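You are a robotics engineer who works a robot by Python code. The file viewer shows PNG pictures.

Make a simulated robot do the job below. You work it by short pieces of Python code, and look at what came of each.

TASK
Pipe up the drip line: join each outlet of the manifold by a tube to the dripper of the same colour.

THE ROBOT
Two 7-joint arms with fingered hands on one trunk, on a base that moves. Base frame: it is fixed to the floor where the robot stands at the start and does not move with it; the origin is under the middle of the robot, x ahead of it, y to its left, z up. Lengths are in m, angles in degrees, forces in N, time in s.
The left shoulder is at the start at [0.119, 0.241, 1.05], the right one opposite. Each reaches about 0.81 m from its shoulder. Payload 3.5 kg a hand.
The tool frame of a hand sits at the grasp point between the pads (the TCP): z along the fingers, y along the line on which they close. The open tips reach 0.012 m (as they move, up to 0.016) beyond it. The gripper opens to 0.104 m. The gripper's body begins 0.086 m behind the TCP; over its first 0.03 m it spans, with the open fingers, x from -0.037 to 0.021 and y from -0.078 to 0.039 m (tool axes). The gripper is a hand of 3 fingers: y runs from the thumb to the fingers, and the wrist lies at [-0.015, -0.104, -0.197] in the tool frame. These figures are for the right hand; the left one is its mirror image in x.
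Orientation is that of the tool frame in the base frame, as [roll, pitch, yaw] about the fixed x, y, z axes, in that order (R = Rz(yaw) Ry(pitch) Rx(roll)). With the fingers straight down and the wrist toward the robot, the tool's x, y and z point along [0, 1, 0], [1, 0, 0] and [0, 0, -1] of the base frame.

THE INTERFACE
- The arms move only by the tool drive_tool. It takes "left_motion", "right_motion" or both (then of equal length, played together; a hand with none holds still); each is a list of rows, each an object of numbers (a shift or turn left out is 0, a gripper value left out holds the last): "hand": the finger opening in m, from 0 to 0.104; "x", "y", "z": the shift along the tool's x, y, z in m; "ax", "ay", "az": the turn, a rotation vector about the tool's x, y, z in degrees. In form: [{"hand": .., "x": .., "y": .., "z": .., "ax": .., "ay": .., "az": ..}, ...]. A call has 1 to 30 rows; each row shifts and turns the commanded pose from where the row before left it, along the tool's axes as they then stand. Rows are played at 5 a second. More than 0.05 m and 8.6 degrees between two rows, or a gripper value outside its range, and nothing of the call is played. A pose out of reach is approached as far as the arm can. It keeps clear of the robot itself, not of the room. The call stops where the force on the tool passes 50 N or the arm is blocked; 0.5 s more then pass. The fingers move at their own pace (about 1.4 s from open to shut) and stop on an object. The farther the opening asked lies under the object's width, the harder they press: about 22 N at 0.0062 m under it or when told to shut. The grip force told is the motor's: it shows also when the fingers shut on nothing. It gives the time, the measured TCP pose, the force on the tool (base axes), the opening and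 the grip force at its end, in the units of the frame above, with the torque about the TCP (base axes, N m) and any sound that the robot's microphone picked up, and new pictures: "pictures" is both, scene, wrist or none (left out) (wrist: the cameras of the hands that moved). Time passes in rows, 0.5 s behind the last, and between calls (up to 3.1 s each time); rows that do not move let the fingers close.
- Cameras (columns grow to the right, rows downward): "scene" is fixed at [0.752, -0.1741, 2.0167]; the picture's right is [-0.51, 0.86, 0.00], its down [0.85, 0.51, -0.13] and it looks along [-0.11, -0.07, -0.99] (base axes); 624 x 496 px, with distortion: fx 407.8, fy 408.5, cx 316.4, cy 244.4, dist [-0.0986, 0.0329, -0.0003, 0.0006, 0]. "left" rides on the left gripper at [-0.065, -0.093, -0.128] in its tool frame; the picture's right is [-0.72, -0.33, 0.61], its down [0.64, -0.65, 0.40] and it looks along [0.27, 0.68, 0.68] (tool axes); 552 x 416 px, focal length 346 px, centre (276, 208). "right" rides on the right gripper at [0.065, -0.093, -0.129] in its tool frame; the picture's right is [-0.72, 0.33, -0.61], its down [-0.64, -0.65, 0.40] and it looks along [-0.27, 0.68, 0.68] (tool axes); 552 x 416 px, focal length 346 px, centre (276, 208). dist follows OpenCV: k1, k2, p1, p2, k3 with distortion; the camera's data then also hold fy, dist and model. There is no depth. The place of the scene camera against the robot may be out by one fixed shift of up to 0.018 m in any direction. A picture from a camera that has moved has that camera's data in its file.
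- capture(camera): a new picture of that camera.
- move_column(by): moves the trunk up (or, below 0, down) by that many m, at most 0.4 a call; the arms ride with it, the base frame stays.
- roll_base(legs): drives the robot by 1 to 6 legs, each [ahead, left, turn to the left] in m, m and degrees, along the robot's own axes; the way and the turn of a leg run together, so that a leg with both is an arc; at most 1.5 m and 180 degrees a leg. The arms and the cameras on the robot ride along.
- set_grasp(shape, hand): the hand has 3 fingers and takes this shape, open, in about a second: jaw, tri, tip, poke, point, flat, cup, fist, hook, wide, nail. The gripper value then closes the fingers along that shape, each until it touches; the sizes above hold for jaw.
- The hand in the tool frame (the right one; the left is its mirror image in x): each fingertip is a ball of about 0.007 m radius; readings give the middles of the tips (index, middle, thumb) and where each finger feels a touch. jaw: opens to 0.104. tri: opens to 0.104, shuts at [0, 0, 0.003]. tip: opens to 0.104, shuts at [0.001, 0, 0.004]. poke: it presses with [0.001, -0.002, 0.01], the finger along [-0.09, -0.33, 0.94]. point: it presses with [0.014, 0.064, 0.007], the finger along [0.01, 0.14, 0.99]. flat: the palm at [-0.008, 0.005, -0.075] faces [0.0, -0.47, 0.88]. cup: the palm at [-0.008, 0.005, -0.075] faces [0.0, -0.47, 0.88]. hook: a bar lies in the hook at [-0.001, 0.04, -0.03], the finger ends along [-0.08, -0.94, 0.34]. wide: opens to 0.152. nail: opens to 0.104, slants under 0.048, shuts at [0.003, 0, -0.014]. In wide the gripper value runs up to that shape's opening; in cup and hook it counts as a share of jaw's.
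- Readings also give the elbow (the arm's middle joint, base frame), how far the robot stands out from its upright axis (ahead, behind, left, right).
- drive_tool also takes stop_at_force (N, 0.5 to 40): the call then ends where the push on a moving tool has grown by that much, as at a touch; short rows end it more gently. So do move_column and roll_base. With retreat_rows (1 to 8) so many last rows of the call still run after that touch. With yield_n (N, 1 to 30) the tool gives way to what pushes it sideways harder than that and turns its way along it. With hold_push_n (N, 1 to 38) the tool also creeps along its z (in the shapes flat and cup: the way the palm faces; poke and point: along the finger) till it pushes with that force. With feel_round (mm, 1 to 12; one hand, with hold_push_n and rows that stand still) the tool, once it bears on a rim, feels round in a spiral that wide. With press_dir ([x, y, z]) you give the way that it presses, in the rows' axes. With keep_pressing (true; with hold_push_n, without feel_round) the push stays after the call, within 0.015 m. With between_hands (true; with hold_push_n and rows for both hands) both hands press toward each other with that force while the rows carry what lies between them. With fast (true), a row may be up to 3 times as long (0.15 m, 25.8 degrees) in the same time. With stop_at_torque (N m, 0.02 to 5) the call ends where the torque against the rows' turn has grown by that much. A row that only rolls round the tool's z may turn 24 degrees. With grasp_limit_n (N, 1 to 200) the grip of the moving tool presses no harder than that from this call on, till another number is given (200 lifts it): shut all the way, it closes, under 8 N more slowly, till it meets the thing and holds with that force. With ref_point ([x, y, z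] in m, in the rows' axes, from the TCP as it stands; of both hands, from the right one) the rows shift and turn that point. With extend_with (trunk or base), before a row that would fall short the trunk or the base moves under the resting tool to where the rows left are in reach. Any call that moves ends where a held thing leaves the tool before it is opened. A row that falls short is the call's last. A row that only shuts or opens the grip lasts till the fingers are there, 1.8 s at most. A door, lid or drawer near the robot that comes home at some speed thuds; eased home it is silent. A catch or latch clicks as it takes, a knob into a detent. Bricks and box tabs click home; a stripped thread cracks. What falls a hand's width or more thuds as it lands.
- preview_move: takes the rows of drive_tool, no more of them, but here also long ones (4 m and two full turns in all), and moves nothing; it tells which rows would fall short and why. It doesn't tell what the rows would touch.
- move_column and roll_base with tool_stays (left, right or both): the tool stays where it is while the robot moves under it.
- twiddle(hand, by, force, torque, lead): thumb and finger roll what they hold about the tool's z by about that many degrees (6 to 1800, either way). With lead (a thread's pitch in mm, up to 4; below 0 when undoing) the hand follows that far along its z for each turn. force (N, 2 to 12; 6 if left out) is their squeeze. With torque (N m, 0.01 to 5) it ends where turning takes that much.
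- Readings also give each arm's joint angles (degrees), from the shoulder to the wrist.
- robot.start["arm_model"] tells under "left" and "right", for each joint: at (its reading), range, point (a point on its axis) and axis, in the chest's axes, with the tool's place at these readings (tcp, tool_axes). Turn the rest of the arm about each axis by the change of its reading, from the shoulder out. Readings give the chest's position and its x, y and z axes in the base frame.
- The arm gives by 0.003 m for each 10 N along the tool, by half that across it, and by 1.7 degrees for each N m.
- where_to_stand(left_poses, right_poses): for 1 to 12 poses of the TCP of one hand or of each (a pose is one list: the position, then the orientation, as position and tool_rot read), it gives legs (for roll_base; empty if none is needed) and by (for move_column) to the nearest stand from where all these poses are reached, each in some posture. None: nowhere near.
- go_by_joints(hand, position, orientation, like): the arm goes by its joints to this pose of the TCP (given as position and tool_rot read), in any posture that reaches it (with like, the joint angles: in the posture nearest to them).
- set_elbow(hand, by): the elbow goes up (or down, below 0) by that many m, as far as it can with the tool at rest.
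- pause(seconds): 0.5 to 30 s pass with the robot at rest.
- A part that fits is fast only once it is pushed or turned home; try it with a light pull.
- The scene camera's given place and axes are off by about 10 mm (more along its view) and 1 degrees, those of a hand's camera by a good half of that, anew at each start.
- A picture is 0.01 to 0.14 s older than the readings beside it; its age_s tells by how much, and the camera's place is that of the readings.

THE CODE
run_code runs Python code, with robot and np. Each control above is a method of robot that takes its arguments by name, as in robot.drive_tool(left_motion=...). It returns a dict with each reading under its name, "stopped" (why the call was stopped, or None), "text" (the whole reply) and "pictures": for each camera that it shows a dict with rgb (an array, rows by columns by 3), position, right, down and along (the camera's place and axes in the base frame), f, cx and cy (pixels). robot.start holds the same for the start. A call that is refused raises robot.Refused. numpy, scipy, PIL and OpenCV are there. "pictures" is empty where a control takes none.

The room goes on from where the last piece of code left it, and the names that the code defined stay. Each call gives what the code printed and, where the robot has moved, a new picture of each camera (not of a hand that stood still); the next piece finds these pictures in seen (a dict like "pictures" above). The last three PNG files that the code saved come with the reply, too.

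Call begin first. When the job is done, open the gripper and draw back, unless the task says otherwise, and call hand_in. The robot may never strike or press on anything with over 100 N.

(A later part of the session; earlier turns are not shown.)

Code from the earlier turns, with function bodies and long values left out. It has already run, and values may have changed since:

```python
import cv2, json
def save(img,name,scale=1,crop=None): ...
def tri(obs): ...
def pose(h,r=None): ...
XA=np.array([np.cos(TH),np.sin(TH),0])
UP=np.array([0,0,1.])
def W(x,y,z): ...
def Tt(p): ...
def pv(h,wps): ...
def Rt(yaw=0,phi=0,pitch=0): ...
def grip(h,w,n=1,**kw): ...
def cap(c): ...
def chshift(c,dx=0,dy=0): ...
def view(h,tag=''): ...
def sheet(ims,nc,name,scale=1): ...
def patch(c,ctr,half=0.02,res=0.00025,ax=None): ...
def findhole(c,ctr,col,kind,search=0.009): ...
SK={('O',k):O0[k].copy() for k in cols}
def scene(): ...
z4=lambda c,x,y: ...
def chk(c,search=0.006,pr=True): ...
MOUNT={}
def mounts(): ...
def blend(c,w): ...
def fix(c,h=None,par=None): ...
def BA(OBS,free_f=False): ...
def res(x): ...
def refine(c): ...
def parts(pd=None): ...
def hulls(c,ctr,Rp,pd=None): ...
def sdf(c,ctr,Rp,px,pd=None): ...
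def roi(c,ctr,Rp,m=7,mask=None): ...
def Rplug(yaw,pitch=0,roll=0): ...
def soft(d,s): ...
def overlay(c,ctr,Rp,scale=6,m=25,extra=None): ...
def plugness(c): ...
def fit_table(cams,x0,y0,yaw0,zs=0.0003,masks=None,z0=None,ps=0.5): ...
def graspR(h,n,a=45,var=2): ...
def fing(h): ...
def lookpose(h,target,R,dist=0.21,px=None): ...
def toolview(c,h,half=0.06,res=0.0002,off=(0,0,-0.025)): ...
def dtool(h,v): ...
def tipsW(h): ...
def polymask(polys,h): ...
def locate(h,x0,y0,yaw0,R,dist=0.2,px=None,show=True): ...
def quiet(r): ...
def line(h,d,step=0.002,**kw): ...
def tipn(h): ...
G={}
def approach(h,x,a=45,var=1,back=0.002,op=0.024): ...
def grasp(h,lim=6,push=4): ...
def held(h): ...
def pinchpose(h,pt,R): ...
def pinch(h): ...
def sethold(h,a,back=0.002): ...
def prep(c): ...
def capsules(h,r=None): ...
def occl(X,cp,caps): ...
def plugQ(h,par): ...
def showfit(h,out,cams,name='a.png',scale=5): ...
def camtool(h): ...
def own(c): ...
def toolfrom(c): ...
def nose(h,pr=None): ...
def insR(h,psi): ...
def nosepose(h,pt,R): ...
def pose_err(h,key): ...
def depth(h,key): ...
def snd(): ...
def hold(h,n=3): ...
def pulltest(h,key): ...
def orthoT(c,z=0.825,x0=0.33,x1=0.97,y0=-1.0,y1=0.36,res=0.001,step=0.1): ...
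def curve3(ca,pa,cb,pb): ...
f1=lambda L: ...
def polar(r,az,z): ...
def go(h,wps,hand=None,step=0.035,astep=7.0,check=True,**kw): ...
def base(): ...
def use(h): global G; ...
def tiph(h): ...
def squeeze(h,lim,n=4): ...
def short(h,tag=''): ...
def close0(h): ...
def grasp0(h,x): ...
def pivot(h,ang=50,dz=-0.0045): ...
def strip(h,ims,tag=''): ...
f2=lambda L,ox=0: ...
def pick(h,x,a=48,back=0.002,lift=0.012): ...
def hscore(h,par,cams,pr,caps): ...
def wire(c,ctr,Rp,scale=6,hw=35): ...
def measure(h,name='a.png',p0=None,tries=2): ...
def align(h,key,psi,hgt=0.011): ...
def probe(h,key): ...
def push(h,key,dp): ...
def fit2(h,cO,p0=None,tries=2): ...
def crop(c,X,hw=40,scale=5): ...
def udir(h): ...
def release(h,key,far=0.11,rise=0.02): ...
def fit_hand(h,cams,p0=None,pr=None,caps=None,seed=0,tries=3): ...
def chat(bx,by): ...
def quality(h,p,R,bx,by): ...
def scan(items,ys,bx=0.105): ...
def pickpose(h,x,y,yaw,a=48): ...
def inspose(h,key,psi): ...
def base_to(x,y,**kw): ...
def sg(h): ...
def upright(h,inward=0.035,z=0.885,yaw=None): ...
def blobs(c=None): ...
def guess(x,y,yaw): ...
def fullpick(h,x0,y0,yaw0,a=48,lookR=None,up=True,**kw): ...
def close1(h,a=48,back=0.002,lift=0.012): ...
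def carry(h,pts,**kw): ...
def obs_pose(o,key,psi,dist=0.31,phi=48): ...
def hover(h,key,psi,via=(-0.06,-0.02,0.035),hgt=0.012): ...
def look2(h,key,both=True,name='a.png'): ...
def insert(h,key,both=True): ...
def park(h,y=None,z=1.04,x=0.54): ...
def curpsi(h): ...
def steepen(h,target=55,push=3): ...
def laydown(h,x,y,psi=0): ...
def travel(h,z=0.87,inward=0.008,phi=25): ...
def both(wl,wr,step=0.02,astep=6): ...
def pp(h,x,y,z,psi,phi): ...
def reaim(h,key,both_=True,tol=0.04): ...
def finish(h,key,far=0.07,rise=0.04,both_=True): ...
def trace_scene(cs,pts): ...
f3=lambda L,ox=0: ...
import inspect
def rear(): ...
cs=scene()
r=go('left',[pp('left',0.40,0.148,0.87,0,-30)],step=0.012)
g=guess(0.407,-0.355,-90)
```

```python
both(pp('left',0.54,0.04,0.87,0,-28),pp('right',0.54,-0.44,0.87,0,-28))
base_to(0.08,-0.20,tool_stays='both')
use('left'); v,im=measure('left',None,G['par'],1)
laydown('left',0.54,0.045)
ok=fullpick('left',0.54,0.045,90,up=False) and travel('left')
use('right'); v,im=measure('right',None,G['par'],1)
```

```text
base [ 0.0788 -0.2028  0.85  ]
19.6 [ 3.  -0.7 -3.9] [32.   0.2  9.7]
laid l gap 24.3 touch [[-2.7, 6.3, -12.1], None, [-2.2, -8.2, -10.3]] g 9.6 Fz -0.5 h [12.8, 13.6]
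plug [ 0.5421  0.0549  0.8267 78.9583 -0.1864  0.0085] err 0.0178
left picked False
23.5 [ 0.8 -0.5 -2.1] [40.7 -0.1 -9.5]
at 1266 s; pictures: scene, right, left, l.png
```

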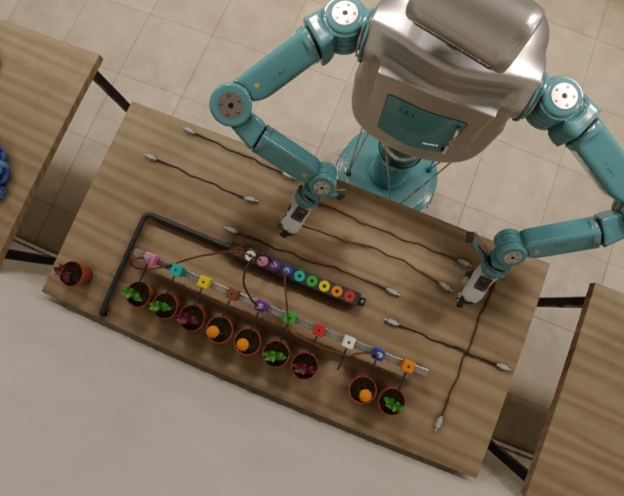

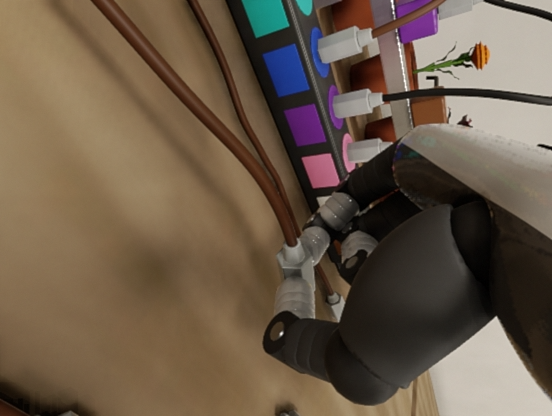

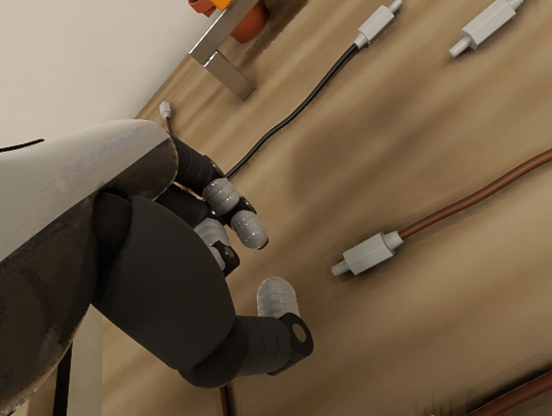

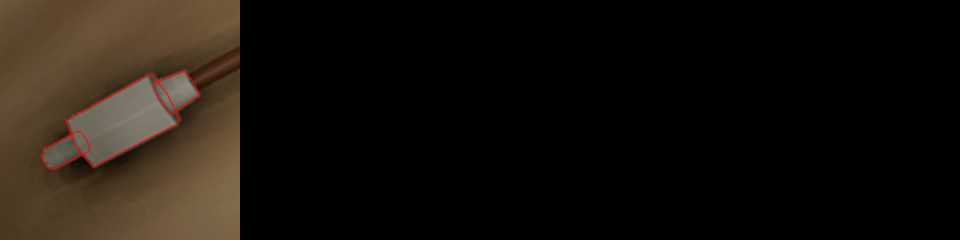

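```python
src=inspect.getsource(fullpick).replace('if e<0.015:','if e<0.022:'); exec(src)
ok=pick('left',np.array([0.5421,0.0549,0.8267,78.9583,-0.1864,0.0085]),a=50) and travel('left')
sheet([cv2.resize(i,(240,240)) for i in G['ims']],2,'a.png')
```

```text
elbow z 1.1303
down l gap 38.2 touch [None, None, [-7.4, -14.1, -8.6]] g 0.0 Fz 0.8 h [7.3, 7.5]
shut l gap 26.5 touch [[-2.5, 6.9, -9.3], None, [-1.6, -9.4, -10.5]] g 8.7 Fz 4.3 h [6.6, 8.9]
firm l gap 25.3 touch [[-2.3, 6.5, -12.6], None, [-2.3, -8.1, -11.8]] g 10.1 Fz 0.1 h [17.2, 17.9]
22.6 [-0.3 -0.1 -2.9] [48.3 -0.3  8.5]
travel l gap 23.6 touch [[-1.9, 6.7, -13.5], None, [-3.2, -7.9, -13.1]] g 9.8 Fz -0.1 h [52.3, 52.2]
at 1281 s; pictures: scene, left, a.png
```

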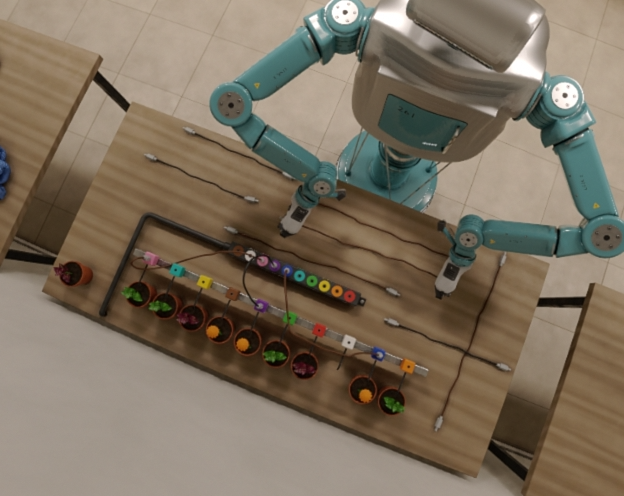

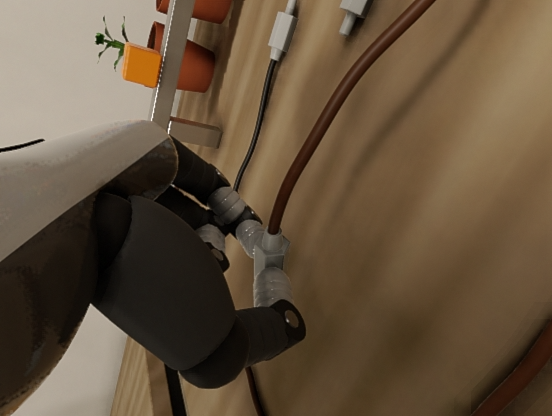

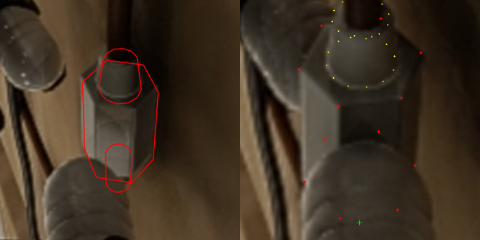

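```python
both(pp('left',0.53,0.005,0.95,0,-5),pp('right',0.53,-0.405,0.95,0,-5))
base_to(0.10,-0.51)
print(Tt(pinch('left')),Tt(pinch('right')))
both(pp('left',0.585,-0.32,0.94,15,45),pp('right',0.55,-0.56,0.96,-14,45))
for h in ('left','right'):
    use(h); measure(h,None,G['par'],1)
print(Tt(obs_pose('right',('O','teal'),-14,0.31)[0]))
```

```text
base [ 0.0929 -0.5209 -0.35  ]
[ 0.5478 -0.3154  0.9495] [ 0.5412 -0.7248  0.9479]
25.0 [-0.4 -0.7 -2.9] [46.4  0.1 10.5]
23.8 [ 1.2 -1.  -2.2] [40.6  0.7 -5.5]
[ 0.5773 -0.4752  0.9206]
at 1289 s; pictures: scene, right, left
```

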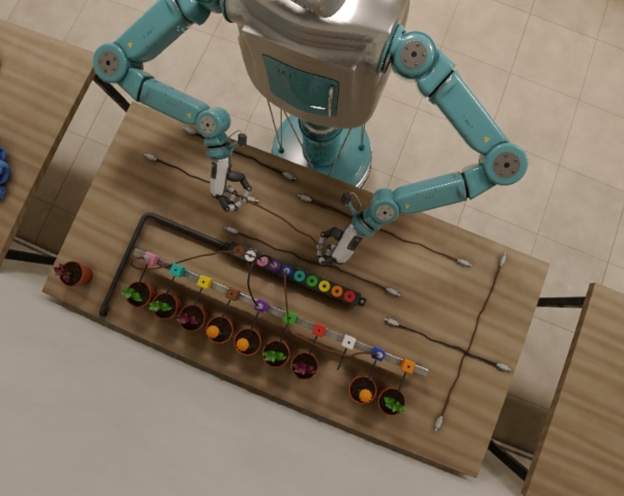

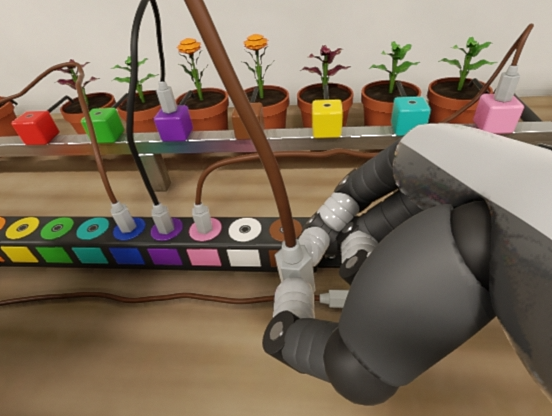

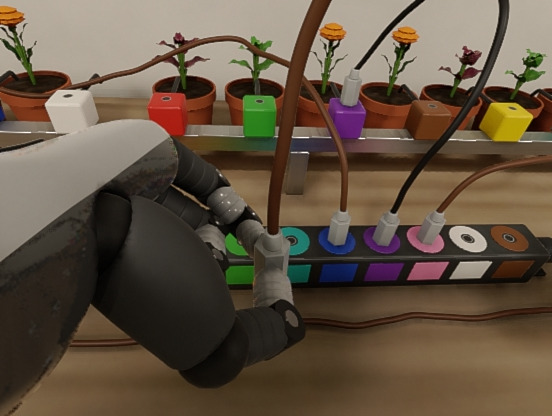

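```python
key=('O','teal')
hover('left',key,18,via=(-0.05,0.02,0.04))
p,R=obs_pose('right',key,-14,0.32)
r=go('right',[(p,R)],step=0.02,stop_at_force=3); print(r['stopped'])
look2('left',key,True)
```

```text
off target 0.0032 m 0.4 deg
25.2 [-0.6 -0.5 -3. ] [46.9  1.2 12.3]
q [ 72.5  51.8 -93.6  99.1  21.6 -29.  120. ] margin 45.0
None
55.2 [-0.7 -0.5 -3.2] [47.9 -2.3 12.5]
nose [-1.7 -1.  14. ] axis [-0.048 -0.034 -0.998] holes [4, 4]
at 1296 s; pictures: scene, right, left, a.png
```

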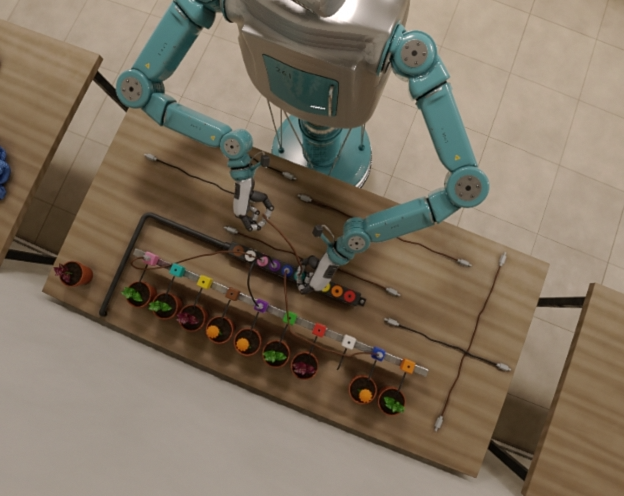

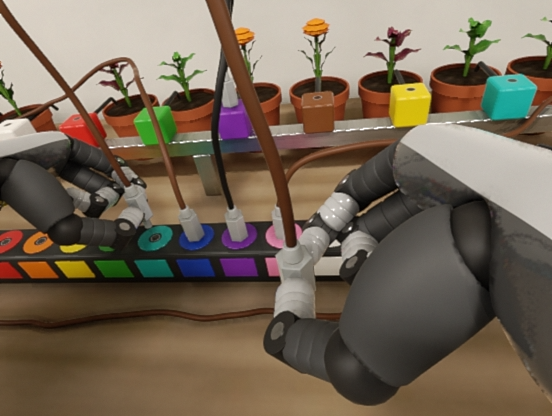

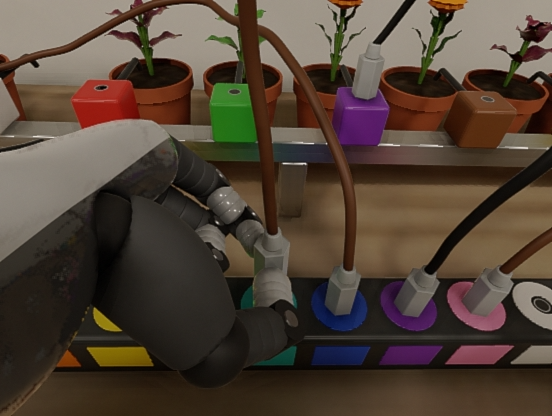

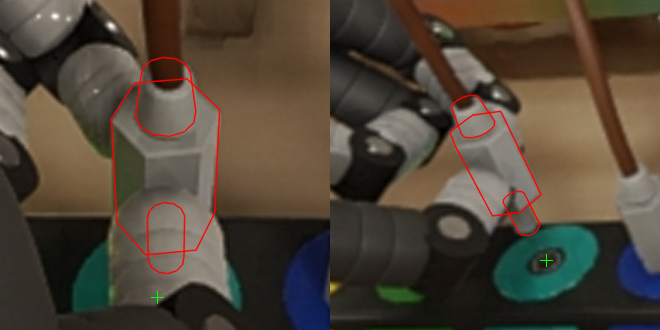

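```python
ok=finish('left',key,0.07,0.04)
```

```text
57.1 [-0.8 -0.6 -3.1] [47.9 -2.  12.3]
nose [ 0.4  0.2 13.6] axis [-0.    -0.004 -1.   ] holes [3, 4]
57.1 [-0.4 -0.4 -3.1] [47.4 -3.  12.8]
nose [0.7 0.6 3.3] axis [-0.02  -0.001 -1.   ] holes [1, 2]
probe True [-1.5  0.8 -7.4] []
push False [ -0.5   0.5 -14.7] [-2.2  1.1  8.7] [('heard', 'snap')]
 l gap 24.8 touch [[-1.3, 5.2, -9.6], None, [-2.2, -7.6, -9.3]] g 22.1 Fz 8.7 h [50.8, 51.4]
snap True
pull: F 2.6 -> -8.1 depth -14.3 -> -11.2 []
released True
at 1318 s; pictures: scene, left, a.png
```

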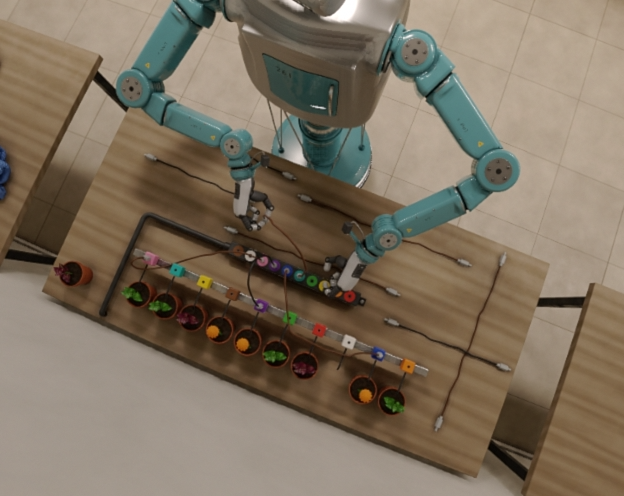

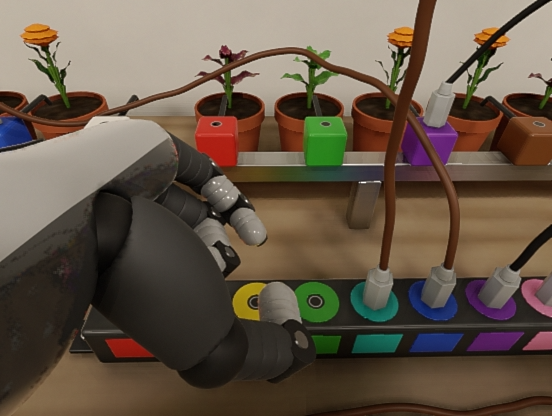

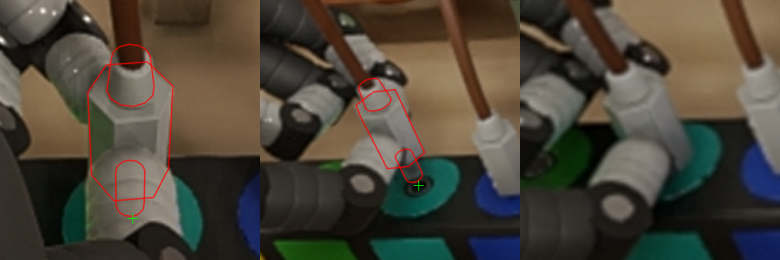

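```python
r=go('left',[(W(0.58,-0.24,1.03),Rt(5,-40))],step=0.02,stop_at_force=3); print(r['stopped'])
carry('right',[((0.57,-0.56,0.98),-14),((0.63,-0.64,1.0),-18),((0.71,-0.67,0.99),-20)],stop_at_force=3)
v,im=measure('right',None,G['par'],1)
key=('D','teal')
hover('right',key,-20,via=(-0.045,-0.005,0.04))
```

```text
None
22.7 [ 0.8 -0.7 -2.6] [41.7 -0.5 -6.2]
off target 0.0046 m 0.3 deg
24.6 [ 0.9 -0.5 -2.7] [40.5  1.  -7.1]
q [  87.2   34.3 -102.1   71.2   50.2  -16.9  106.2] margin 45.0
at 1339 s; pictures: scene, right, left
```

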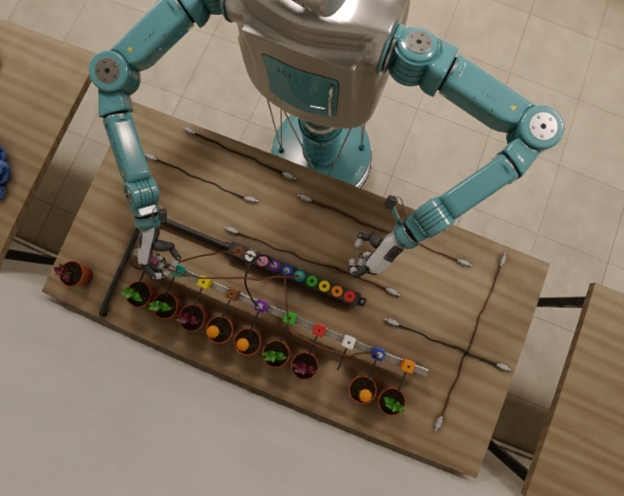

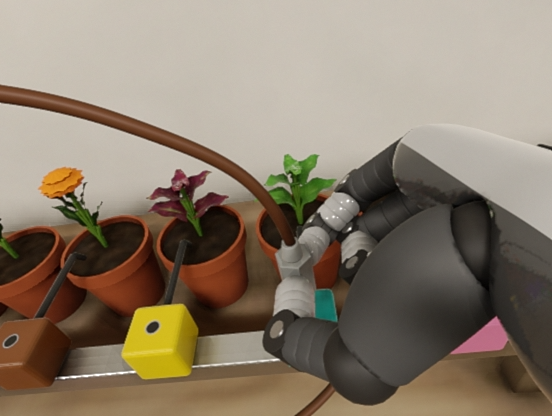

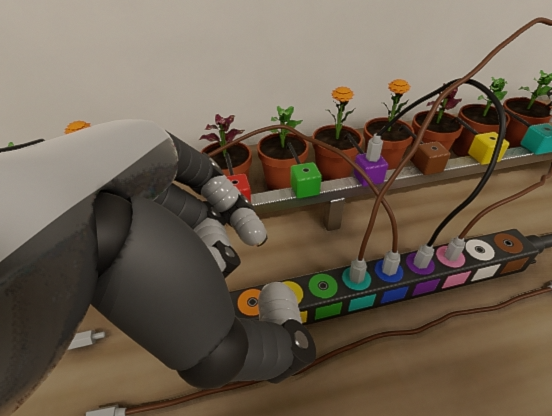

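```python
for psi in (-2,15,30,45):
  for dist in (0.33,0.38):
    for px in ((410,220),(410,120)):
        p,R=lookpose('left',SK[key]+0.012*UP,Rt(psi,-48),dist,px); t,Q=MOUNT['left']
        print(psi,dist,px,Tt(p).round(3),'cam',Tt(p+R@t).round(3),pv('left',[(p,R)])['text'][:20])
```

```text
-2 0.33 (410, 220) [ 0.722 -0.5    0.997] cam [ 0.632 -0.446  1.131] every row is in reac
-2 0.33 (410, 120) [ 0.67  -0.493  0.927] cam [ 0.58  -0.438  1.061] every row is in reac
-2 0.38 (410, 220) [ 0.698 -0.468  1.026] cam [ 0.608 -0.413  1.161] every row is in reac
-2 0.38 (410, 120) [ 0.638 -0.459  0.946] cam [ 0.548 -0.404  1.08 ] every row is in reac
15 0.33 (410, 220) [ 0.678 -0.527  0.997] cam [ 0.576 -0.501  1.131] every row is in reac
15 0.33 (410, 120) [ 0.626 -0.535  0.927] cam [ 0.524 -0.509  1.061] every row is in reac
15 0.38 (410, 220) [ 0.646 -0.503  1.026] cam [ 0.543 -0.477  1.161] every row is in reac
15 0.38 (410, 120) [ 0.586 -0.512  0.946] cam [ 0.484 -0.486  1.08 ] every row is in reac
30 0.33 (410, 220) [ 0.647 -0.56   0.997] cam [ 0.541 -0.562  1.131] every row is in reac
30 0.33 (410, 120) [ 0.599 -0.582  0.927] cam [ 0.493 -0.583  1.061] every row is in reac
30 0.38 (410, 220) [ 0.609 -0.545  1.026] cam [ 0.504 -0.547  1.161] every row is in reac
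30 0.38 (410, 120) [ 0.554 -0.57   0.946] cam [ 0.449 -0.571  1.08 ] every row is in reac
45 0.33 (410, 220) [ 0.626 -0.601  0.997] cam [ 0.524 -0.629  1.131] every row is in reac
45 0.33 (410, 120) [ 0.585 -0.634  0.927] cam [ 0.483 -0.662  1.061] every row is in reac
45 0.38 (410, 220) [ 0.585 -0.596  1.026] cam [ 0.484 -0.624  1.161] every row is in reac
45 0.38 (410, 120) [ 0.538 -0.634  0.946] cam [ 0.437 -0.662  1.08 ] every row is in reac
at 1339 s; pictures: scene
```

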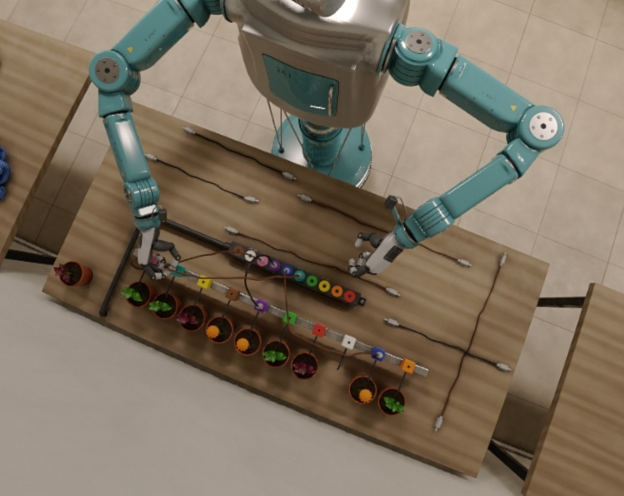

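```python
p,R=lookpose('left',SK[key]+0.012*UP,Rt(6,-48),0.40,(410,125)); print(Tt(p))
r=go('left',[(W(0.55,-0.36,1.0),R),(p,R)],step=0.02,stop_at_force=3); print(r['stopped'])
look2('right',key,True)
```

```text
[ 0.6    -0.4702  0.958 ]
off target 0.0032 m 0.4 deg
None
59.8 [ 1.3 -0.2 -2.5] [39.2  2.  -4.1]
nose [-1.4  0.9 10.9] axis [ 0.006 -0.034 -0.999] holes [1, 4]
at 1349 s; pictures: scene, left, a.png
```

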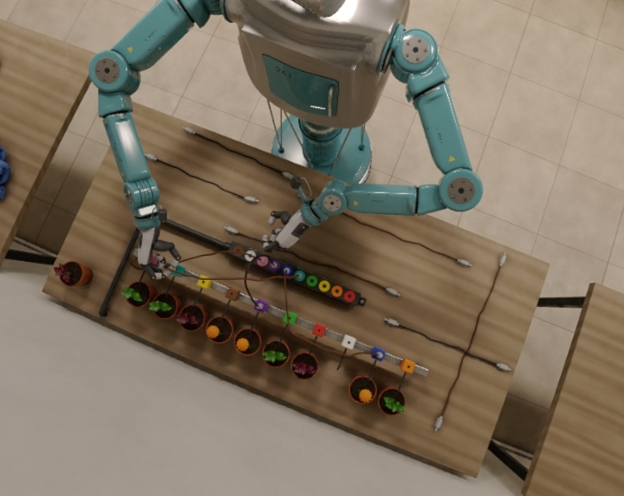

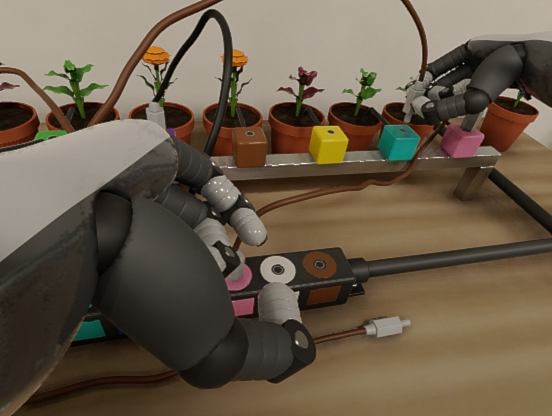

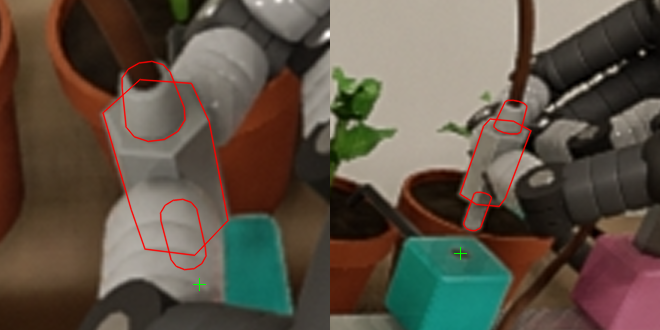

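```python
ok=finish('right',key,0.04,0.03)
```

```text
56.4 [ 1.5  0.4 -2.8] [38.9  0.7 -5.4]
nose [-1.2 -0.5  3.3] axis [-0.015 -0.031 -0.999] holes [1, 4]
probe True [ 0.5  0.1 -3.1] []
push False [  0.6  -1.5 -13.8] [-2.2 -0.2 13.4] [('heard', 'snap')]
 r gap 25.0 touch [[-0.3, 5.8, -9.2], None, [2.2, -8.3, -10.0]] g 22.3 Fz 13.4 h [115.9, 119.3]
snap True
pull: F 4.1 -> -4.1 depth -14.4 -> -12.5 []
released True
at 1368 s; pictures: scene, right, a.png
```

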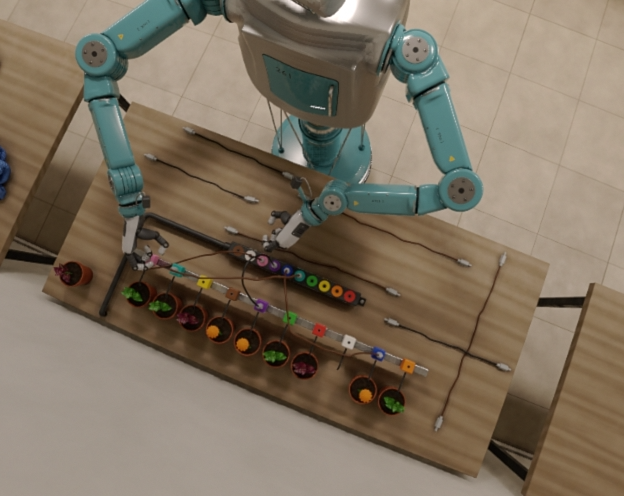

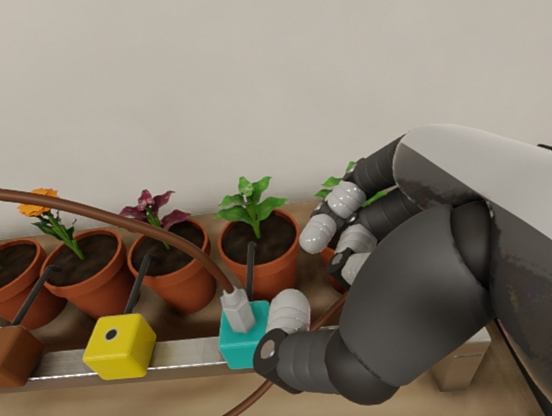

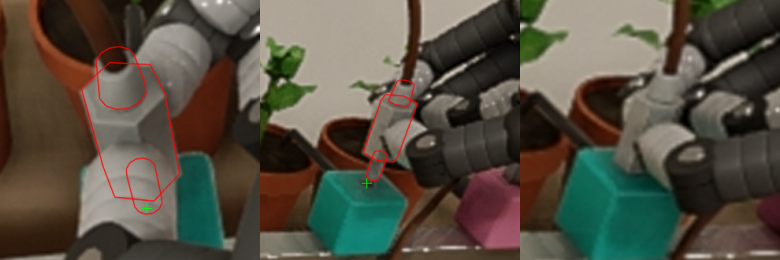

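```python
c0=view('left'); p,R=pose('right')
r=go('right',[(p+0.04*UP-0.01*XA,None),(p+0.08*UP-0.08*XA,None)],step=0.01,stop_at_force=2.5); print(r['stopped'])
c1=view('left')
sheet([cv2.resize(c['rgb'][0:208,276:552],None,fx=2.4,fy=2.4,interpolation=cv2.INTER_CUBIC) for c in (c0,c1)],2,'a.png')
```

```text
off target 0.0031 m 0.1 deg
None
at 1374 s; pictures: scene, right, a.png
```

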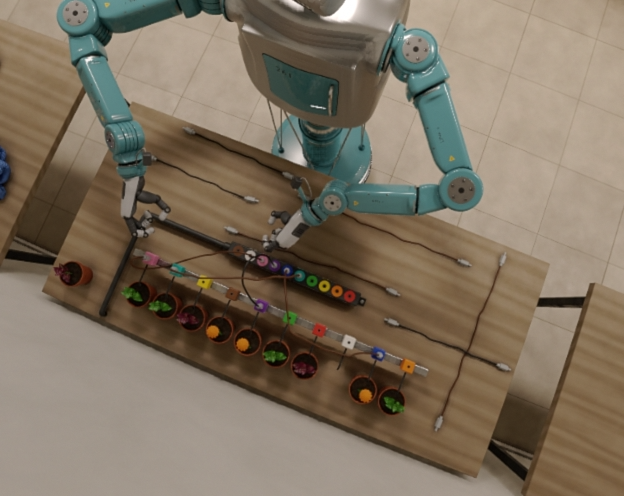

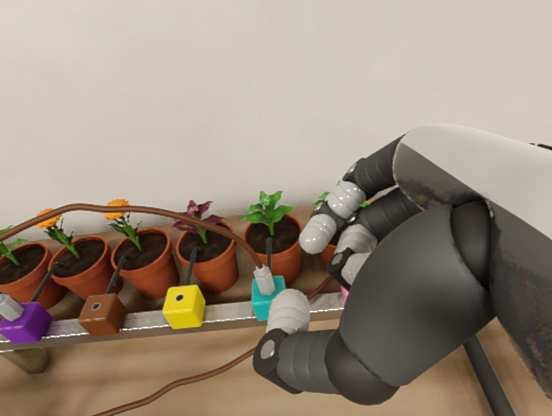

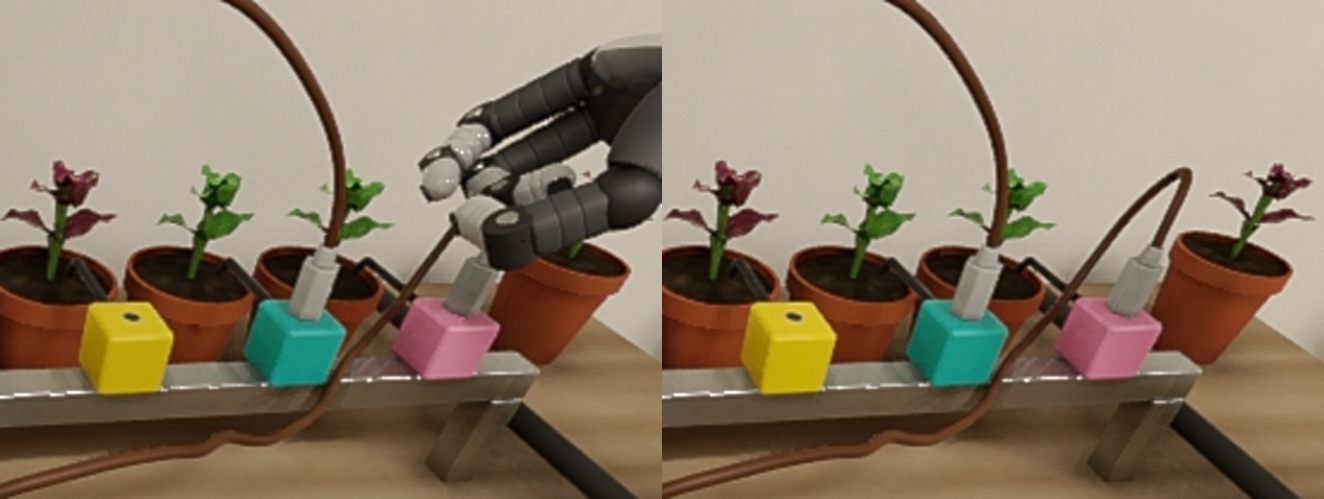

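```python
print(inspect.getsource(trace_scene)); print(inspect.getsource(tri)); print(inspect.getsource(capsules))
p,R=lookpose('right',W(0.74,-0.47,0.97),Rt(-25,48),0.42,(170,150)); print(Tt(p))
p2,R2=lookpose('left',W(0.74,-0.40,0.97),Rt(25,-48),0.42,(390,150)); print(Tt(p2))
r=go('left',[(W(0.52,-0.40,0.99),None),(p2,R2)],step=0.02,stop_at_force=3); print(r['stopped'])
r=go('right',[(W(0.58,-0.70,1.04),None),(p,R)],step=0.02,stop_at_force=3); print(r['stopped'])
cl=refine(fix(view('left'))); cr=refine(fix(view('right'))); cs=scene()
save(orthoT(cs,z=1.0,x0=0.55,x1=0.97,y0=-0.9,y1=0.1,res=0.0008),'a.png')
```

```text
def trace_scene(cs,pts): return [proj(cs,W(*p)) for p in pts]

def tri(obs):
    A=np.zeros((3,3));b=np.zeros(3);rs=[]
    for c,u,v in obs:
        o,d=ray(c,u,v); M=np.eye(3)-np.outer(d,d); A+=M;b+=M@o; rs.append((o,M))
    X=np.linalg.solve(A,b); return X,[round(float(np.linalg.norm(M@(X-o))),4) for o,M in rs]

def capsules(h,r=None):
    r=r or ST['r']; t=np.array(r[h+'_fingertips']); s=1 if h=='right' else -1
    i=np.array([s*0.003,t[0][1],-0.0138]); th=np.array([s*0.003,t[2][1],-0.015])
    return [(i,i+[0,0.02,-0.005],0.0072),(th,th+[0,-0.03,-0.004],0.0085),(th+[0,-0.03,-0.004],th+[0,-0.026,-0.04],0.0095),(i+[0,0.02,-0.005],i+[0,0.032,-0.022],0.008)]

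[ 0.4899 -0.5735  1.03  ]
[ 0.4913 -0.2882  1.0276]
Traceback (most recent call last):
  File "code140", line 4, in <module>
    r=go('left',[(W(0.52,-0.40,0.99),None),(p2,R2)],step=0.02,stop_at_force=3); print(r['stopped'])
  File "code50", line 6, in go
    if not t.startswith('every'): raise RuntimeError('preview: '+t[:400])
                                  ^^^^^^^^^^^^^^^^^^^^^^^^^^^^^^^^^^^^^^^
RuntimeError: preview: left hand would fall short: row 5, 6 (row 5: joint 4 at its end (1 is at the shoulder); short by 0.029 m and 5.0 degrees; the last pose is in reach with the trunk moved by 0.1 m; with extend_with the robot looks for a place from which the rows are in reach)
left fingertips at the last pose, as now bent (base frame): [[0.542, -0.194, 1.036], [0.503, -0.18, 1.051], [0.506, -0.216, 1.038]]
at 1374 s; pictures: scene
```

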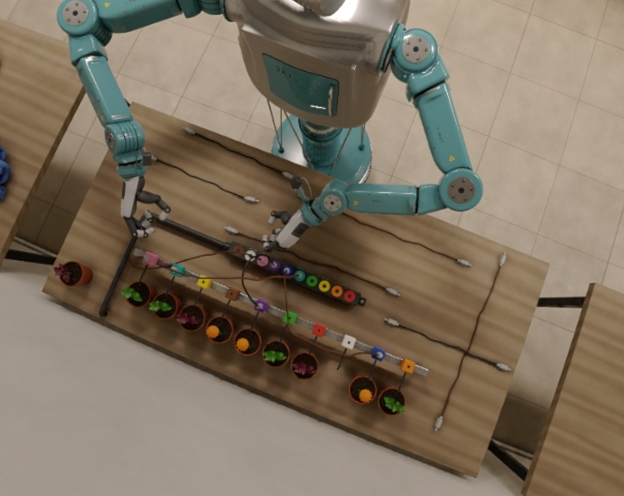

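```python
p,R=lookpose('right',W(0.74,-0.47,0.97),Rt(-10,48),0.42,(170,150)); print(Tt(p))
p2,R2=lookpose('left',W(0.74,-0.40,0.97),Rt(5,-48),0.42,(390,150)); print(Tt(p2))
r=go('left',[(W(0.53,-0.38,0.99),None),(p2,R2)],step=0.02,stop_at_force=3); print(r['stopped'])
r=go('right',[(W(0.58,-0.70,1.04),None),(p,R)],step=0.02,stop_at_force=3); print(r['stopped'])
cl=refine(fix(view('left'))); cr=refine(fix(view('right'))); cs=scene()
save(orthoT(cs,z=1.0,x0=0.55,x1=0.97,y0=-0.9,y1=0.1,res=0.0008),'a.png')
```

```text
[ 0.5252 -0.6347  1.03  ]
[ 0.5445 -0.2099  1.0276]
None
None
at 1395 s; pictures: scene, right, left, a.png
```

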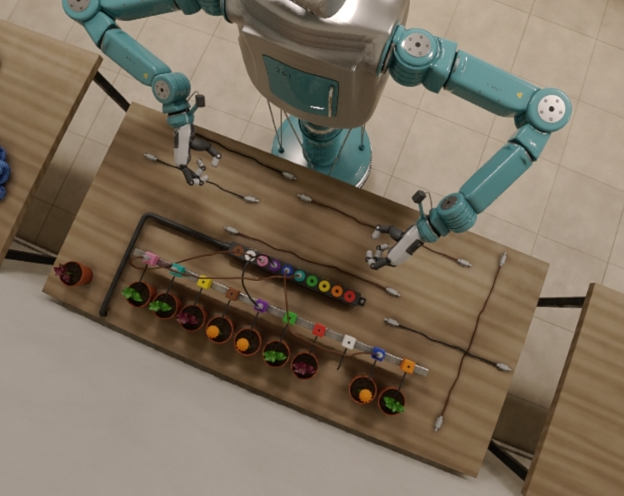

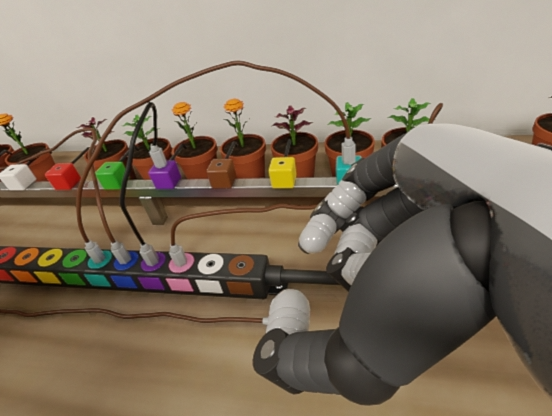

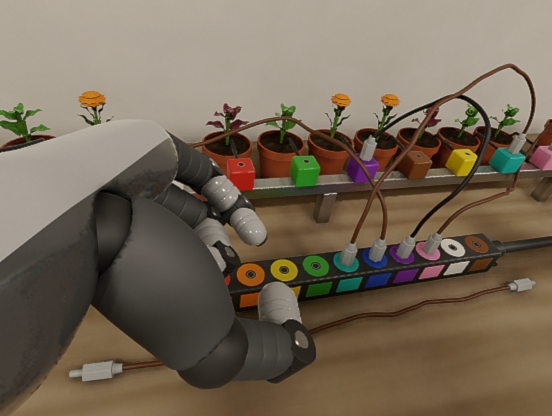

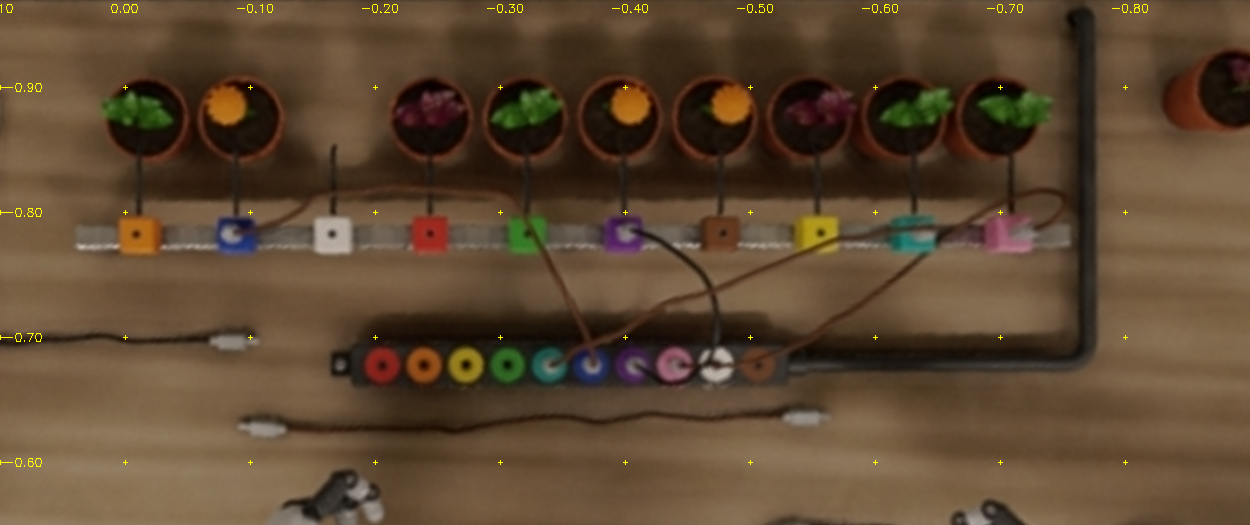

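```python
print('teal'); Ct=curve3(cr,[(81,225),(81,185),(100,140),(130,108),(180,82),(240,63),(290,75),(330,100),(347,130)],cl,[(352,243),(362,215),(380,180),(405,150),(425,125),(432,108),(460,92),(490,72),(512,66),(528,78),(534,105),(525,130),(519,136)])
print('purple'); Cp=curve3(cr,[(135,235),(123,200),(128,165),(140,120),(152,103),(156,135)],cl,[(410,236),(425,215),(455,195),(478,165),(488,130),(480,105),(460,96),(430,103),(400,117),(375,137)])
print('blue'); Cb=curve3(cr,[(108,230),(98,200),(95,165),(96,135),(85,128),(60,140),(30,158)],cl,[(381,240),(385,215),(378,185),(355,155),(325,133),(295,121),(275,118),(240,128),(200,145),(180,150)])
```

```text
teal
[ 0.6774 -0.3508  0.9165] [0.0002, 0.0002]
[ 0.6923 -0.3689  0.9651] [0.0002, 0.0002]
[ 0.7093 -0.407   1.0108] [0.0001, 0.0001]
[ 0.7303 -0.442   1.0343] [0.0001, 0.0001]
[ 0.7521 -0.4943  1.049 ] [0.0002, 0.0002]
[ 0.7737 -0.5541  1.0558] [0.0, 0.0]
[ 0.8431 -0.5917  1.0153] [0.0002, 0.0002]
[ 0.9333 -0.633   0.9403] [0.0002, 0.0002]
[ 0.9814 -0.6576  0.8626] [0.0, 0.0]
purple
[ 0.6709 -0.4228  0.9087] [0.0, 0.0]
[ 0.6614 -0.4409  0.9688] [0.0001, 0.0001]
[ 0.6724 -0.4565  1.0032] [0.0002, 0.0002]
[ 0.7046 -0.4659  1.0331] [0.0002, 0.0002]
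[ 0.7382 -0.4635  1.0346] [0.0003, 0.0003]
[ 0.7837 -0.4231  0.9739] [0.0002, 0.0002]
blue
[ 0.6775 -0.3837  0.909 ] [0.0001, 0.0001]
[ 0.6941 -0.3771  0.9416] [0.0, 0.0]
[ 0.733  -0.3608  0.9642] [0.0002, 0.0002]
[ 0.8606 -0.2678  0.9379] [0.0, 0.0]
[ 0.8224 -0.2902  0.9683] [0.0011, 0.0011]
[ 0.752  -0.3129  0.9899] [0.0, 0.0]
[ 0.6956 -0.3219  0.9999] [0.0001, 0.0001]
at 1395 s; pictures: none, as the robot has not moved
```

```python
items=[pickpose('left',0.515,-0.573,97),pickpose('right',0.508,-0.919,-90)]
for bx in (0.1,0.05):
    print('bx',bx); scan(items,[-0.8,-0.75,-0.7],bx)
r=go('left',[(W(0.53,-0.30,1.04),Rt(0,-15))],step=0.025,stop_at_force=3)
r=go('right',[(W(0.53,-0.72,1.04),Rt(0,15))],step=0.025,stop_at_force=3)
base_to(0.06,-0.75)
ok=fullpick('right',*guess(0.508,-0.919,-90),up=False,a=50) and travel('right')
```

```text
bx 0.1
-0.80 [16, 16]
-0.75 [17, 20]
-0.70 [13, 18]
bx 0.05
-0.80 [9, 12]
-0.75 [9, 13]
-0.70 [8, 13]
base [ 0.061  -0.7442 -0.25  ]
guess 0.508 -0.919 -90
plug [  0.5104  -0.9187   0.8271 -91.1568  -0.1519   5.6669] err 0.003
elbow z 1.136
down r gap 38.7 touch [None, None, [7.6, -14.8, -7.9]] g 0.0 Fz 1.0 h [8.8, 9.3]
shut r gap 26.1 touch [[2.1, 7.0, -9.2], None, [1.9, -9.0, -10.1]] g 9.2 Fz 5.6 h [7.6, 9.0]
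firm r gap 26.5 touch [[0.0, 6.6, -9.2], None, [1.5, -8.6, -8.6]] g 9.4 Fz -0.3 h [17.0, 17.8]
27.4 [ 2.  -0.5 -2.4] [ 47.8  -0.3 -16.6]
right picked True
travel r gap 24.9 touch [[0.9, 5.5, -11.3], None, [2.0, -7.3, -10.2]] g 9.8 Fz 0.8 h [51.1, 52.3]
at 1422 s; pictures: scene, right, left, r.png
```

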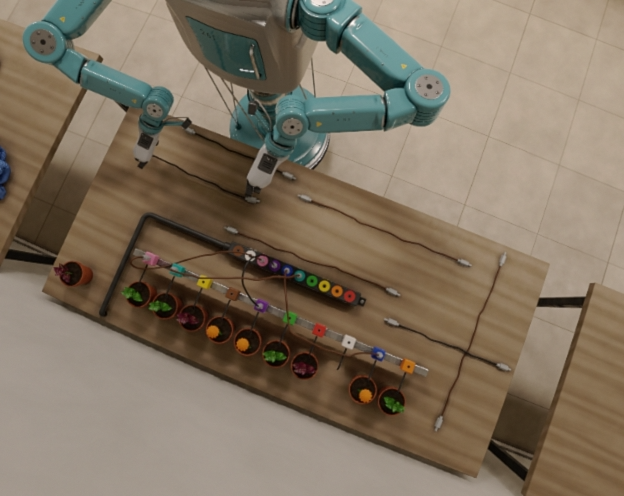

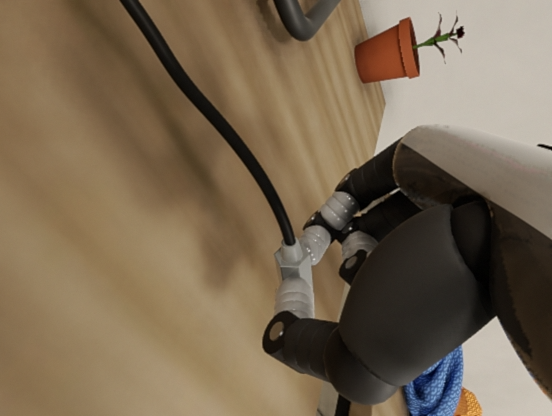

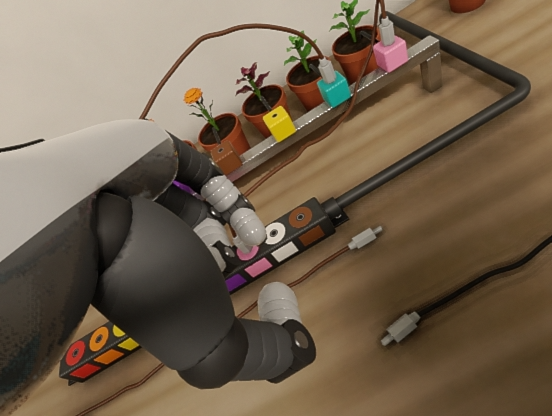

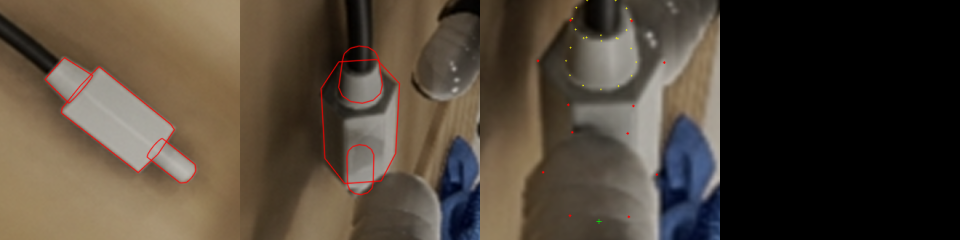

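```python
use('right'); p=Tt(pinch('right')); print(p)
r=go('right',[pp('right',p[0],p[1]+0.012,0.87,0,8)],step=0.012,astep=6)
v,im=measure('right',None,G['par'],1)
ok=fullpick('left',*guess(0.515,-0.573,97),up=False,a=50) and travel('left',phi=10,inward=0.015)
```

```text
[ 0.5113 -0.9103  0.8708]
21.7 [ 1.2 -0.5 -3.6] [41.7 -0.  -9.1]
no blob near
plug [ 0.5167 -0.5721  0.8267 98.3789  0.0381 -1.9183] err 0.0165
elbow z 1.1289
down l gap 38.7 touch [[-6.0, 14.5, -5.8], None, [-7.7, -15.7, -7.8]] g 0.0 Fz 3.0 h [7.8, 9.2]
shut l gap 25.4 touch [[-2.7, 7.5, -9.6], None, [-3.3, -9.2, -9.9]] g 9.1 Fz 7.9 h [8.2, 9.2]
firm l gap 25.5 touch [[0.3, 6.5, -9.6], None, [-2.3, -8.6, -9.8]] g 10.0 Fz 0.3 h [17.8, 18.3]
25.4 [ 1.4 -0.1 -0.9] [47.3 -0.8 11.3]
left picked True
travel l gap 25.5 touch [[0.0, 5.7, -10.8], None, [-2.6, -7.9, -9.8]] g 10.4 Fz -0.6 h [47.9, 48.7]
at 1442 s; pictures: scene, right, left, l.png
```

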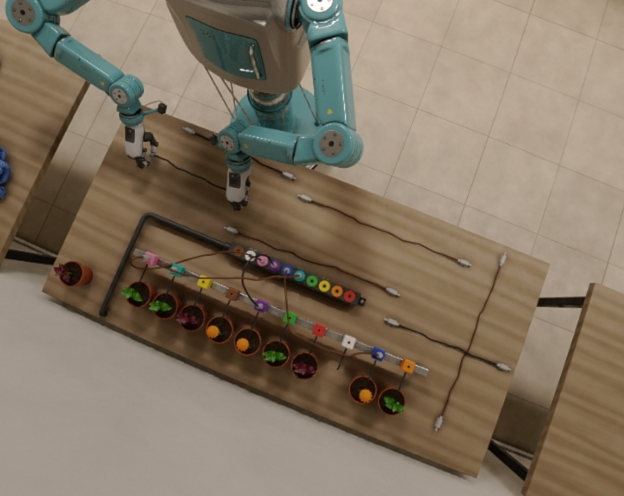

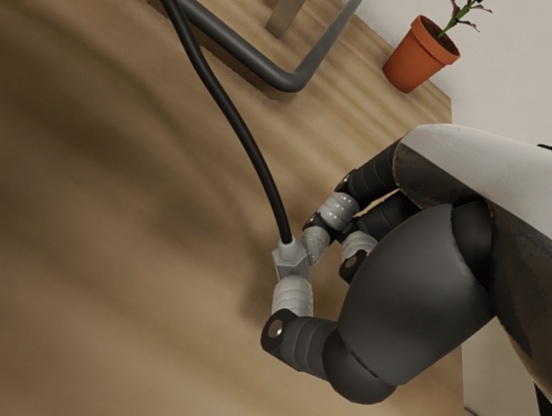

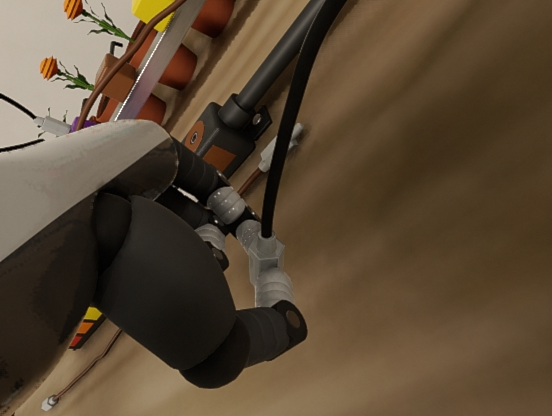

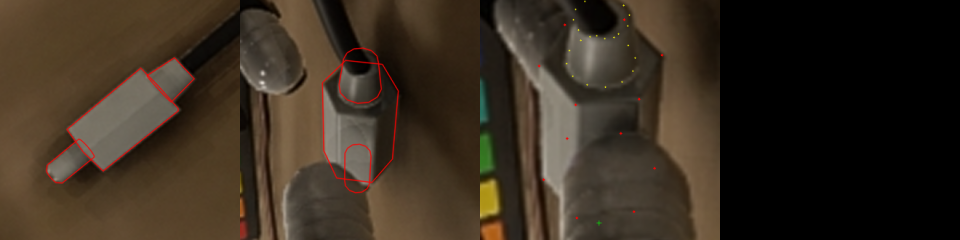

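```python
items=[inspose('left',('O','green'),18),inspose('right',('D','green'),-20),inspose('right',('D','green'),-5)]
scan(items,[-0.5,-0.45,-0.4,-0.35,-0.3,-0.25,-0.2],0.1)
both(pp('left',0.51,-0.62,0.95,5,20),pp('right',0.51,-0.87,0.95,-5,20))
base_to(0.10,-0.45)
print(Tt(pinch('left')),Tt(pinch('right')))
both(pp('left',0.585,-0.29,0.94,15,45),pp('right',0.555,-0.475,0.945,-14,45))
for h in ('left','right'):
    use(h); measure(h,None,G['par'],1)
```

```text
-0.50 [58, -100, -31]
-0.45 [52, 9, -7]
-0.40 [45, 19, 15]
-0.35 [39, 26, 25]
-0.30 [33, 32, 30]
-0.25 [27, 37, 33]
-0.20 [21, 43, 33]
base [ 0.1007 -0.4487 -0.65  ]
[ 0.5499 -0.3231  0.9521] [ 0.5516 -0.573   0.9504]
21.9 [ 1.7 -0.5 -1.2] [46.2  0.2 14.8]
24.4 [ 0.9 -0.7 -3.7] [ 38.9   0.5 -12.2]
at 1449 s; pictures: scene, right, left
```

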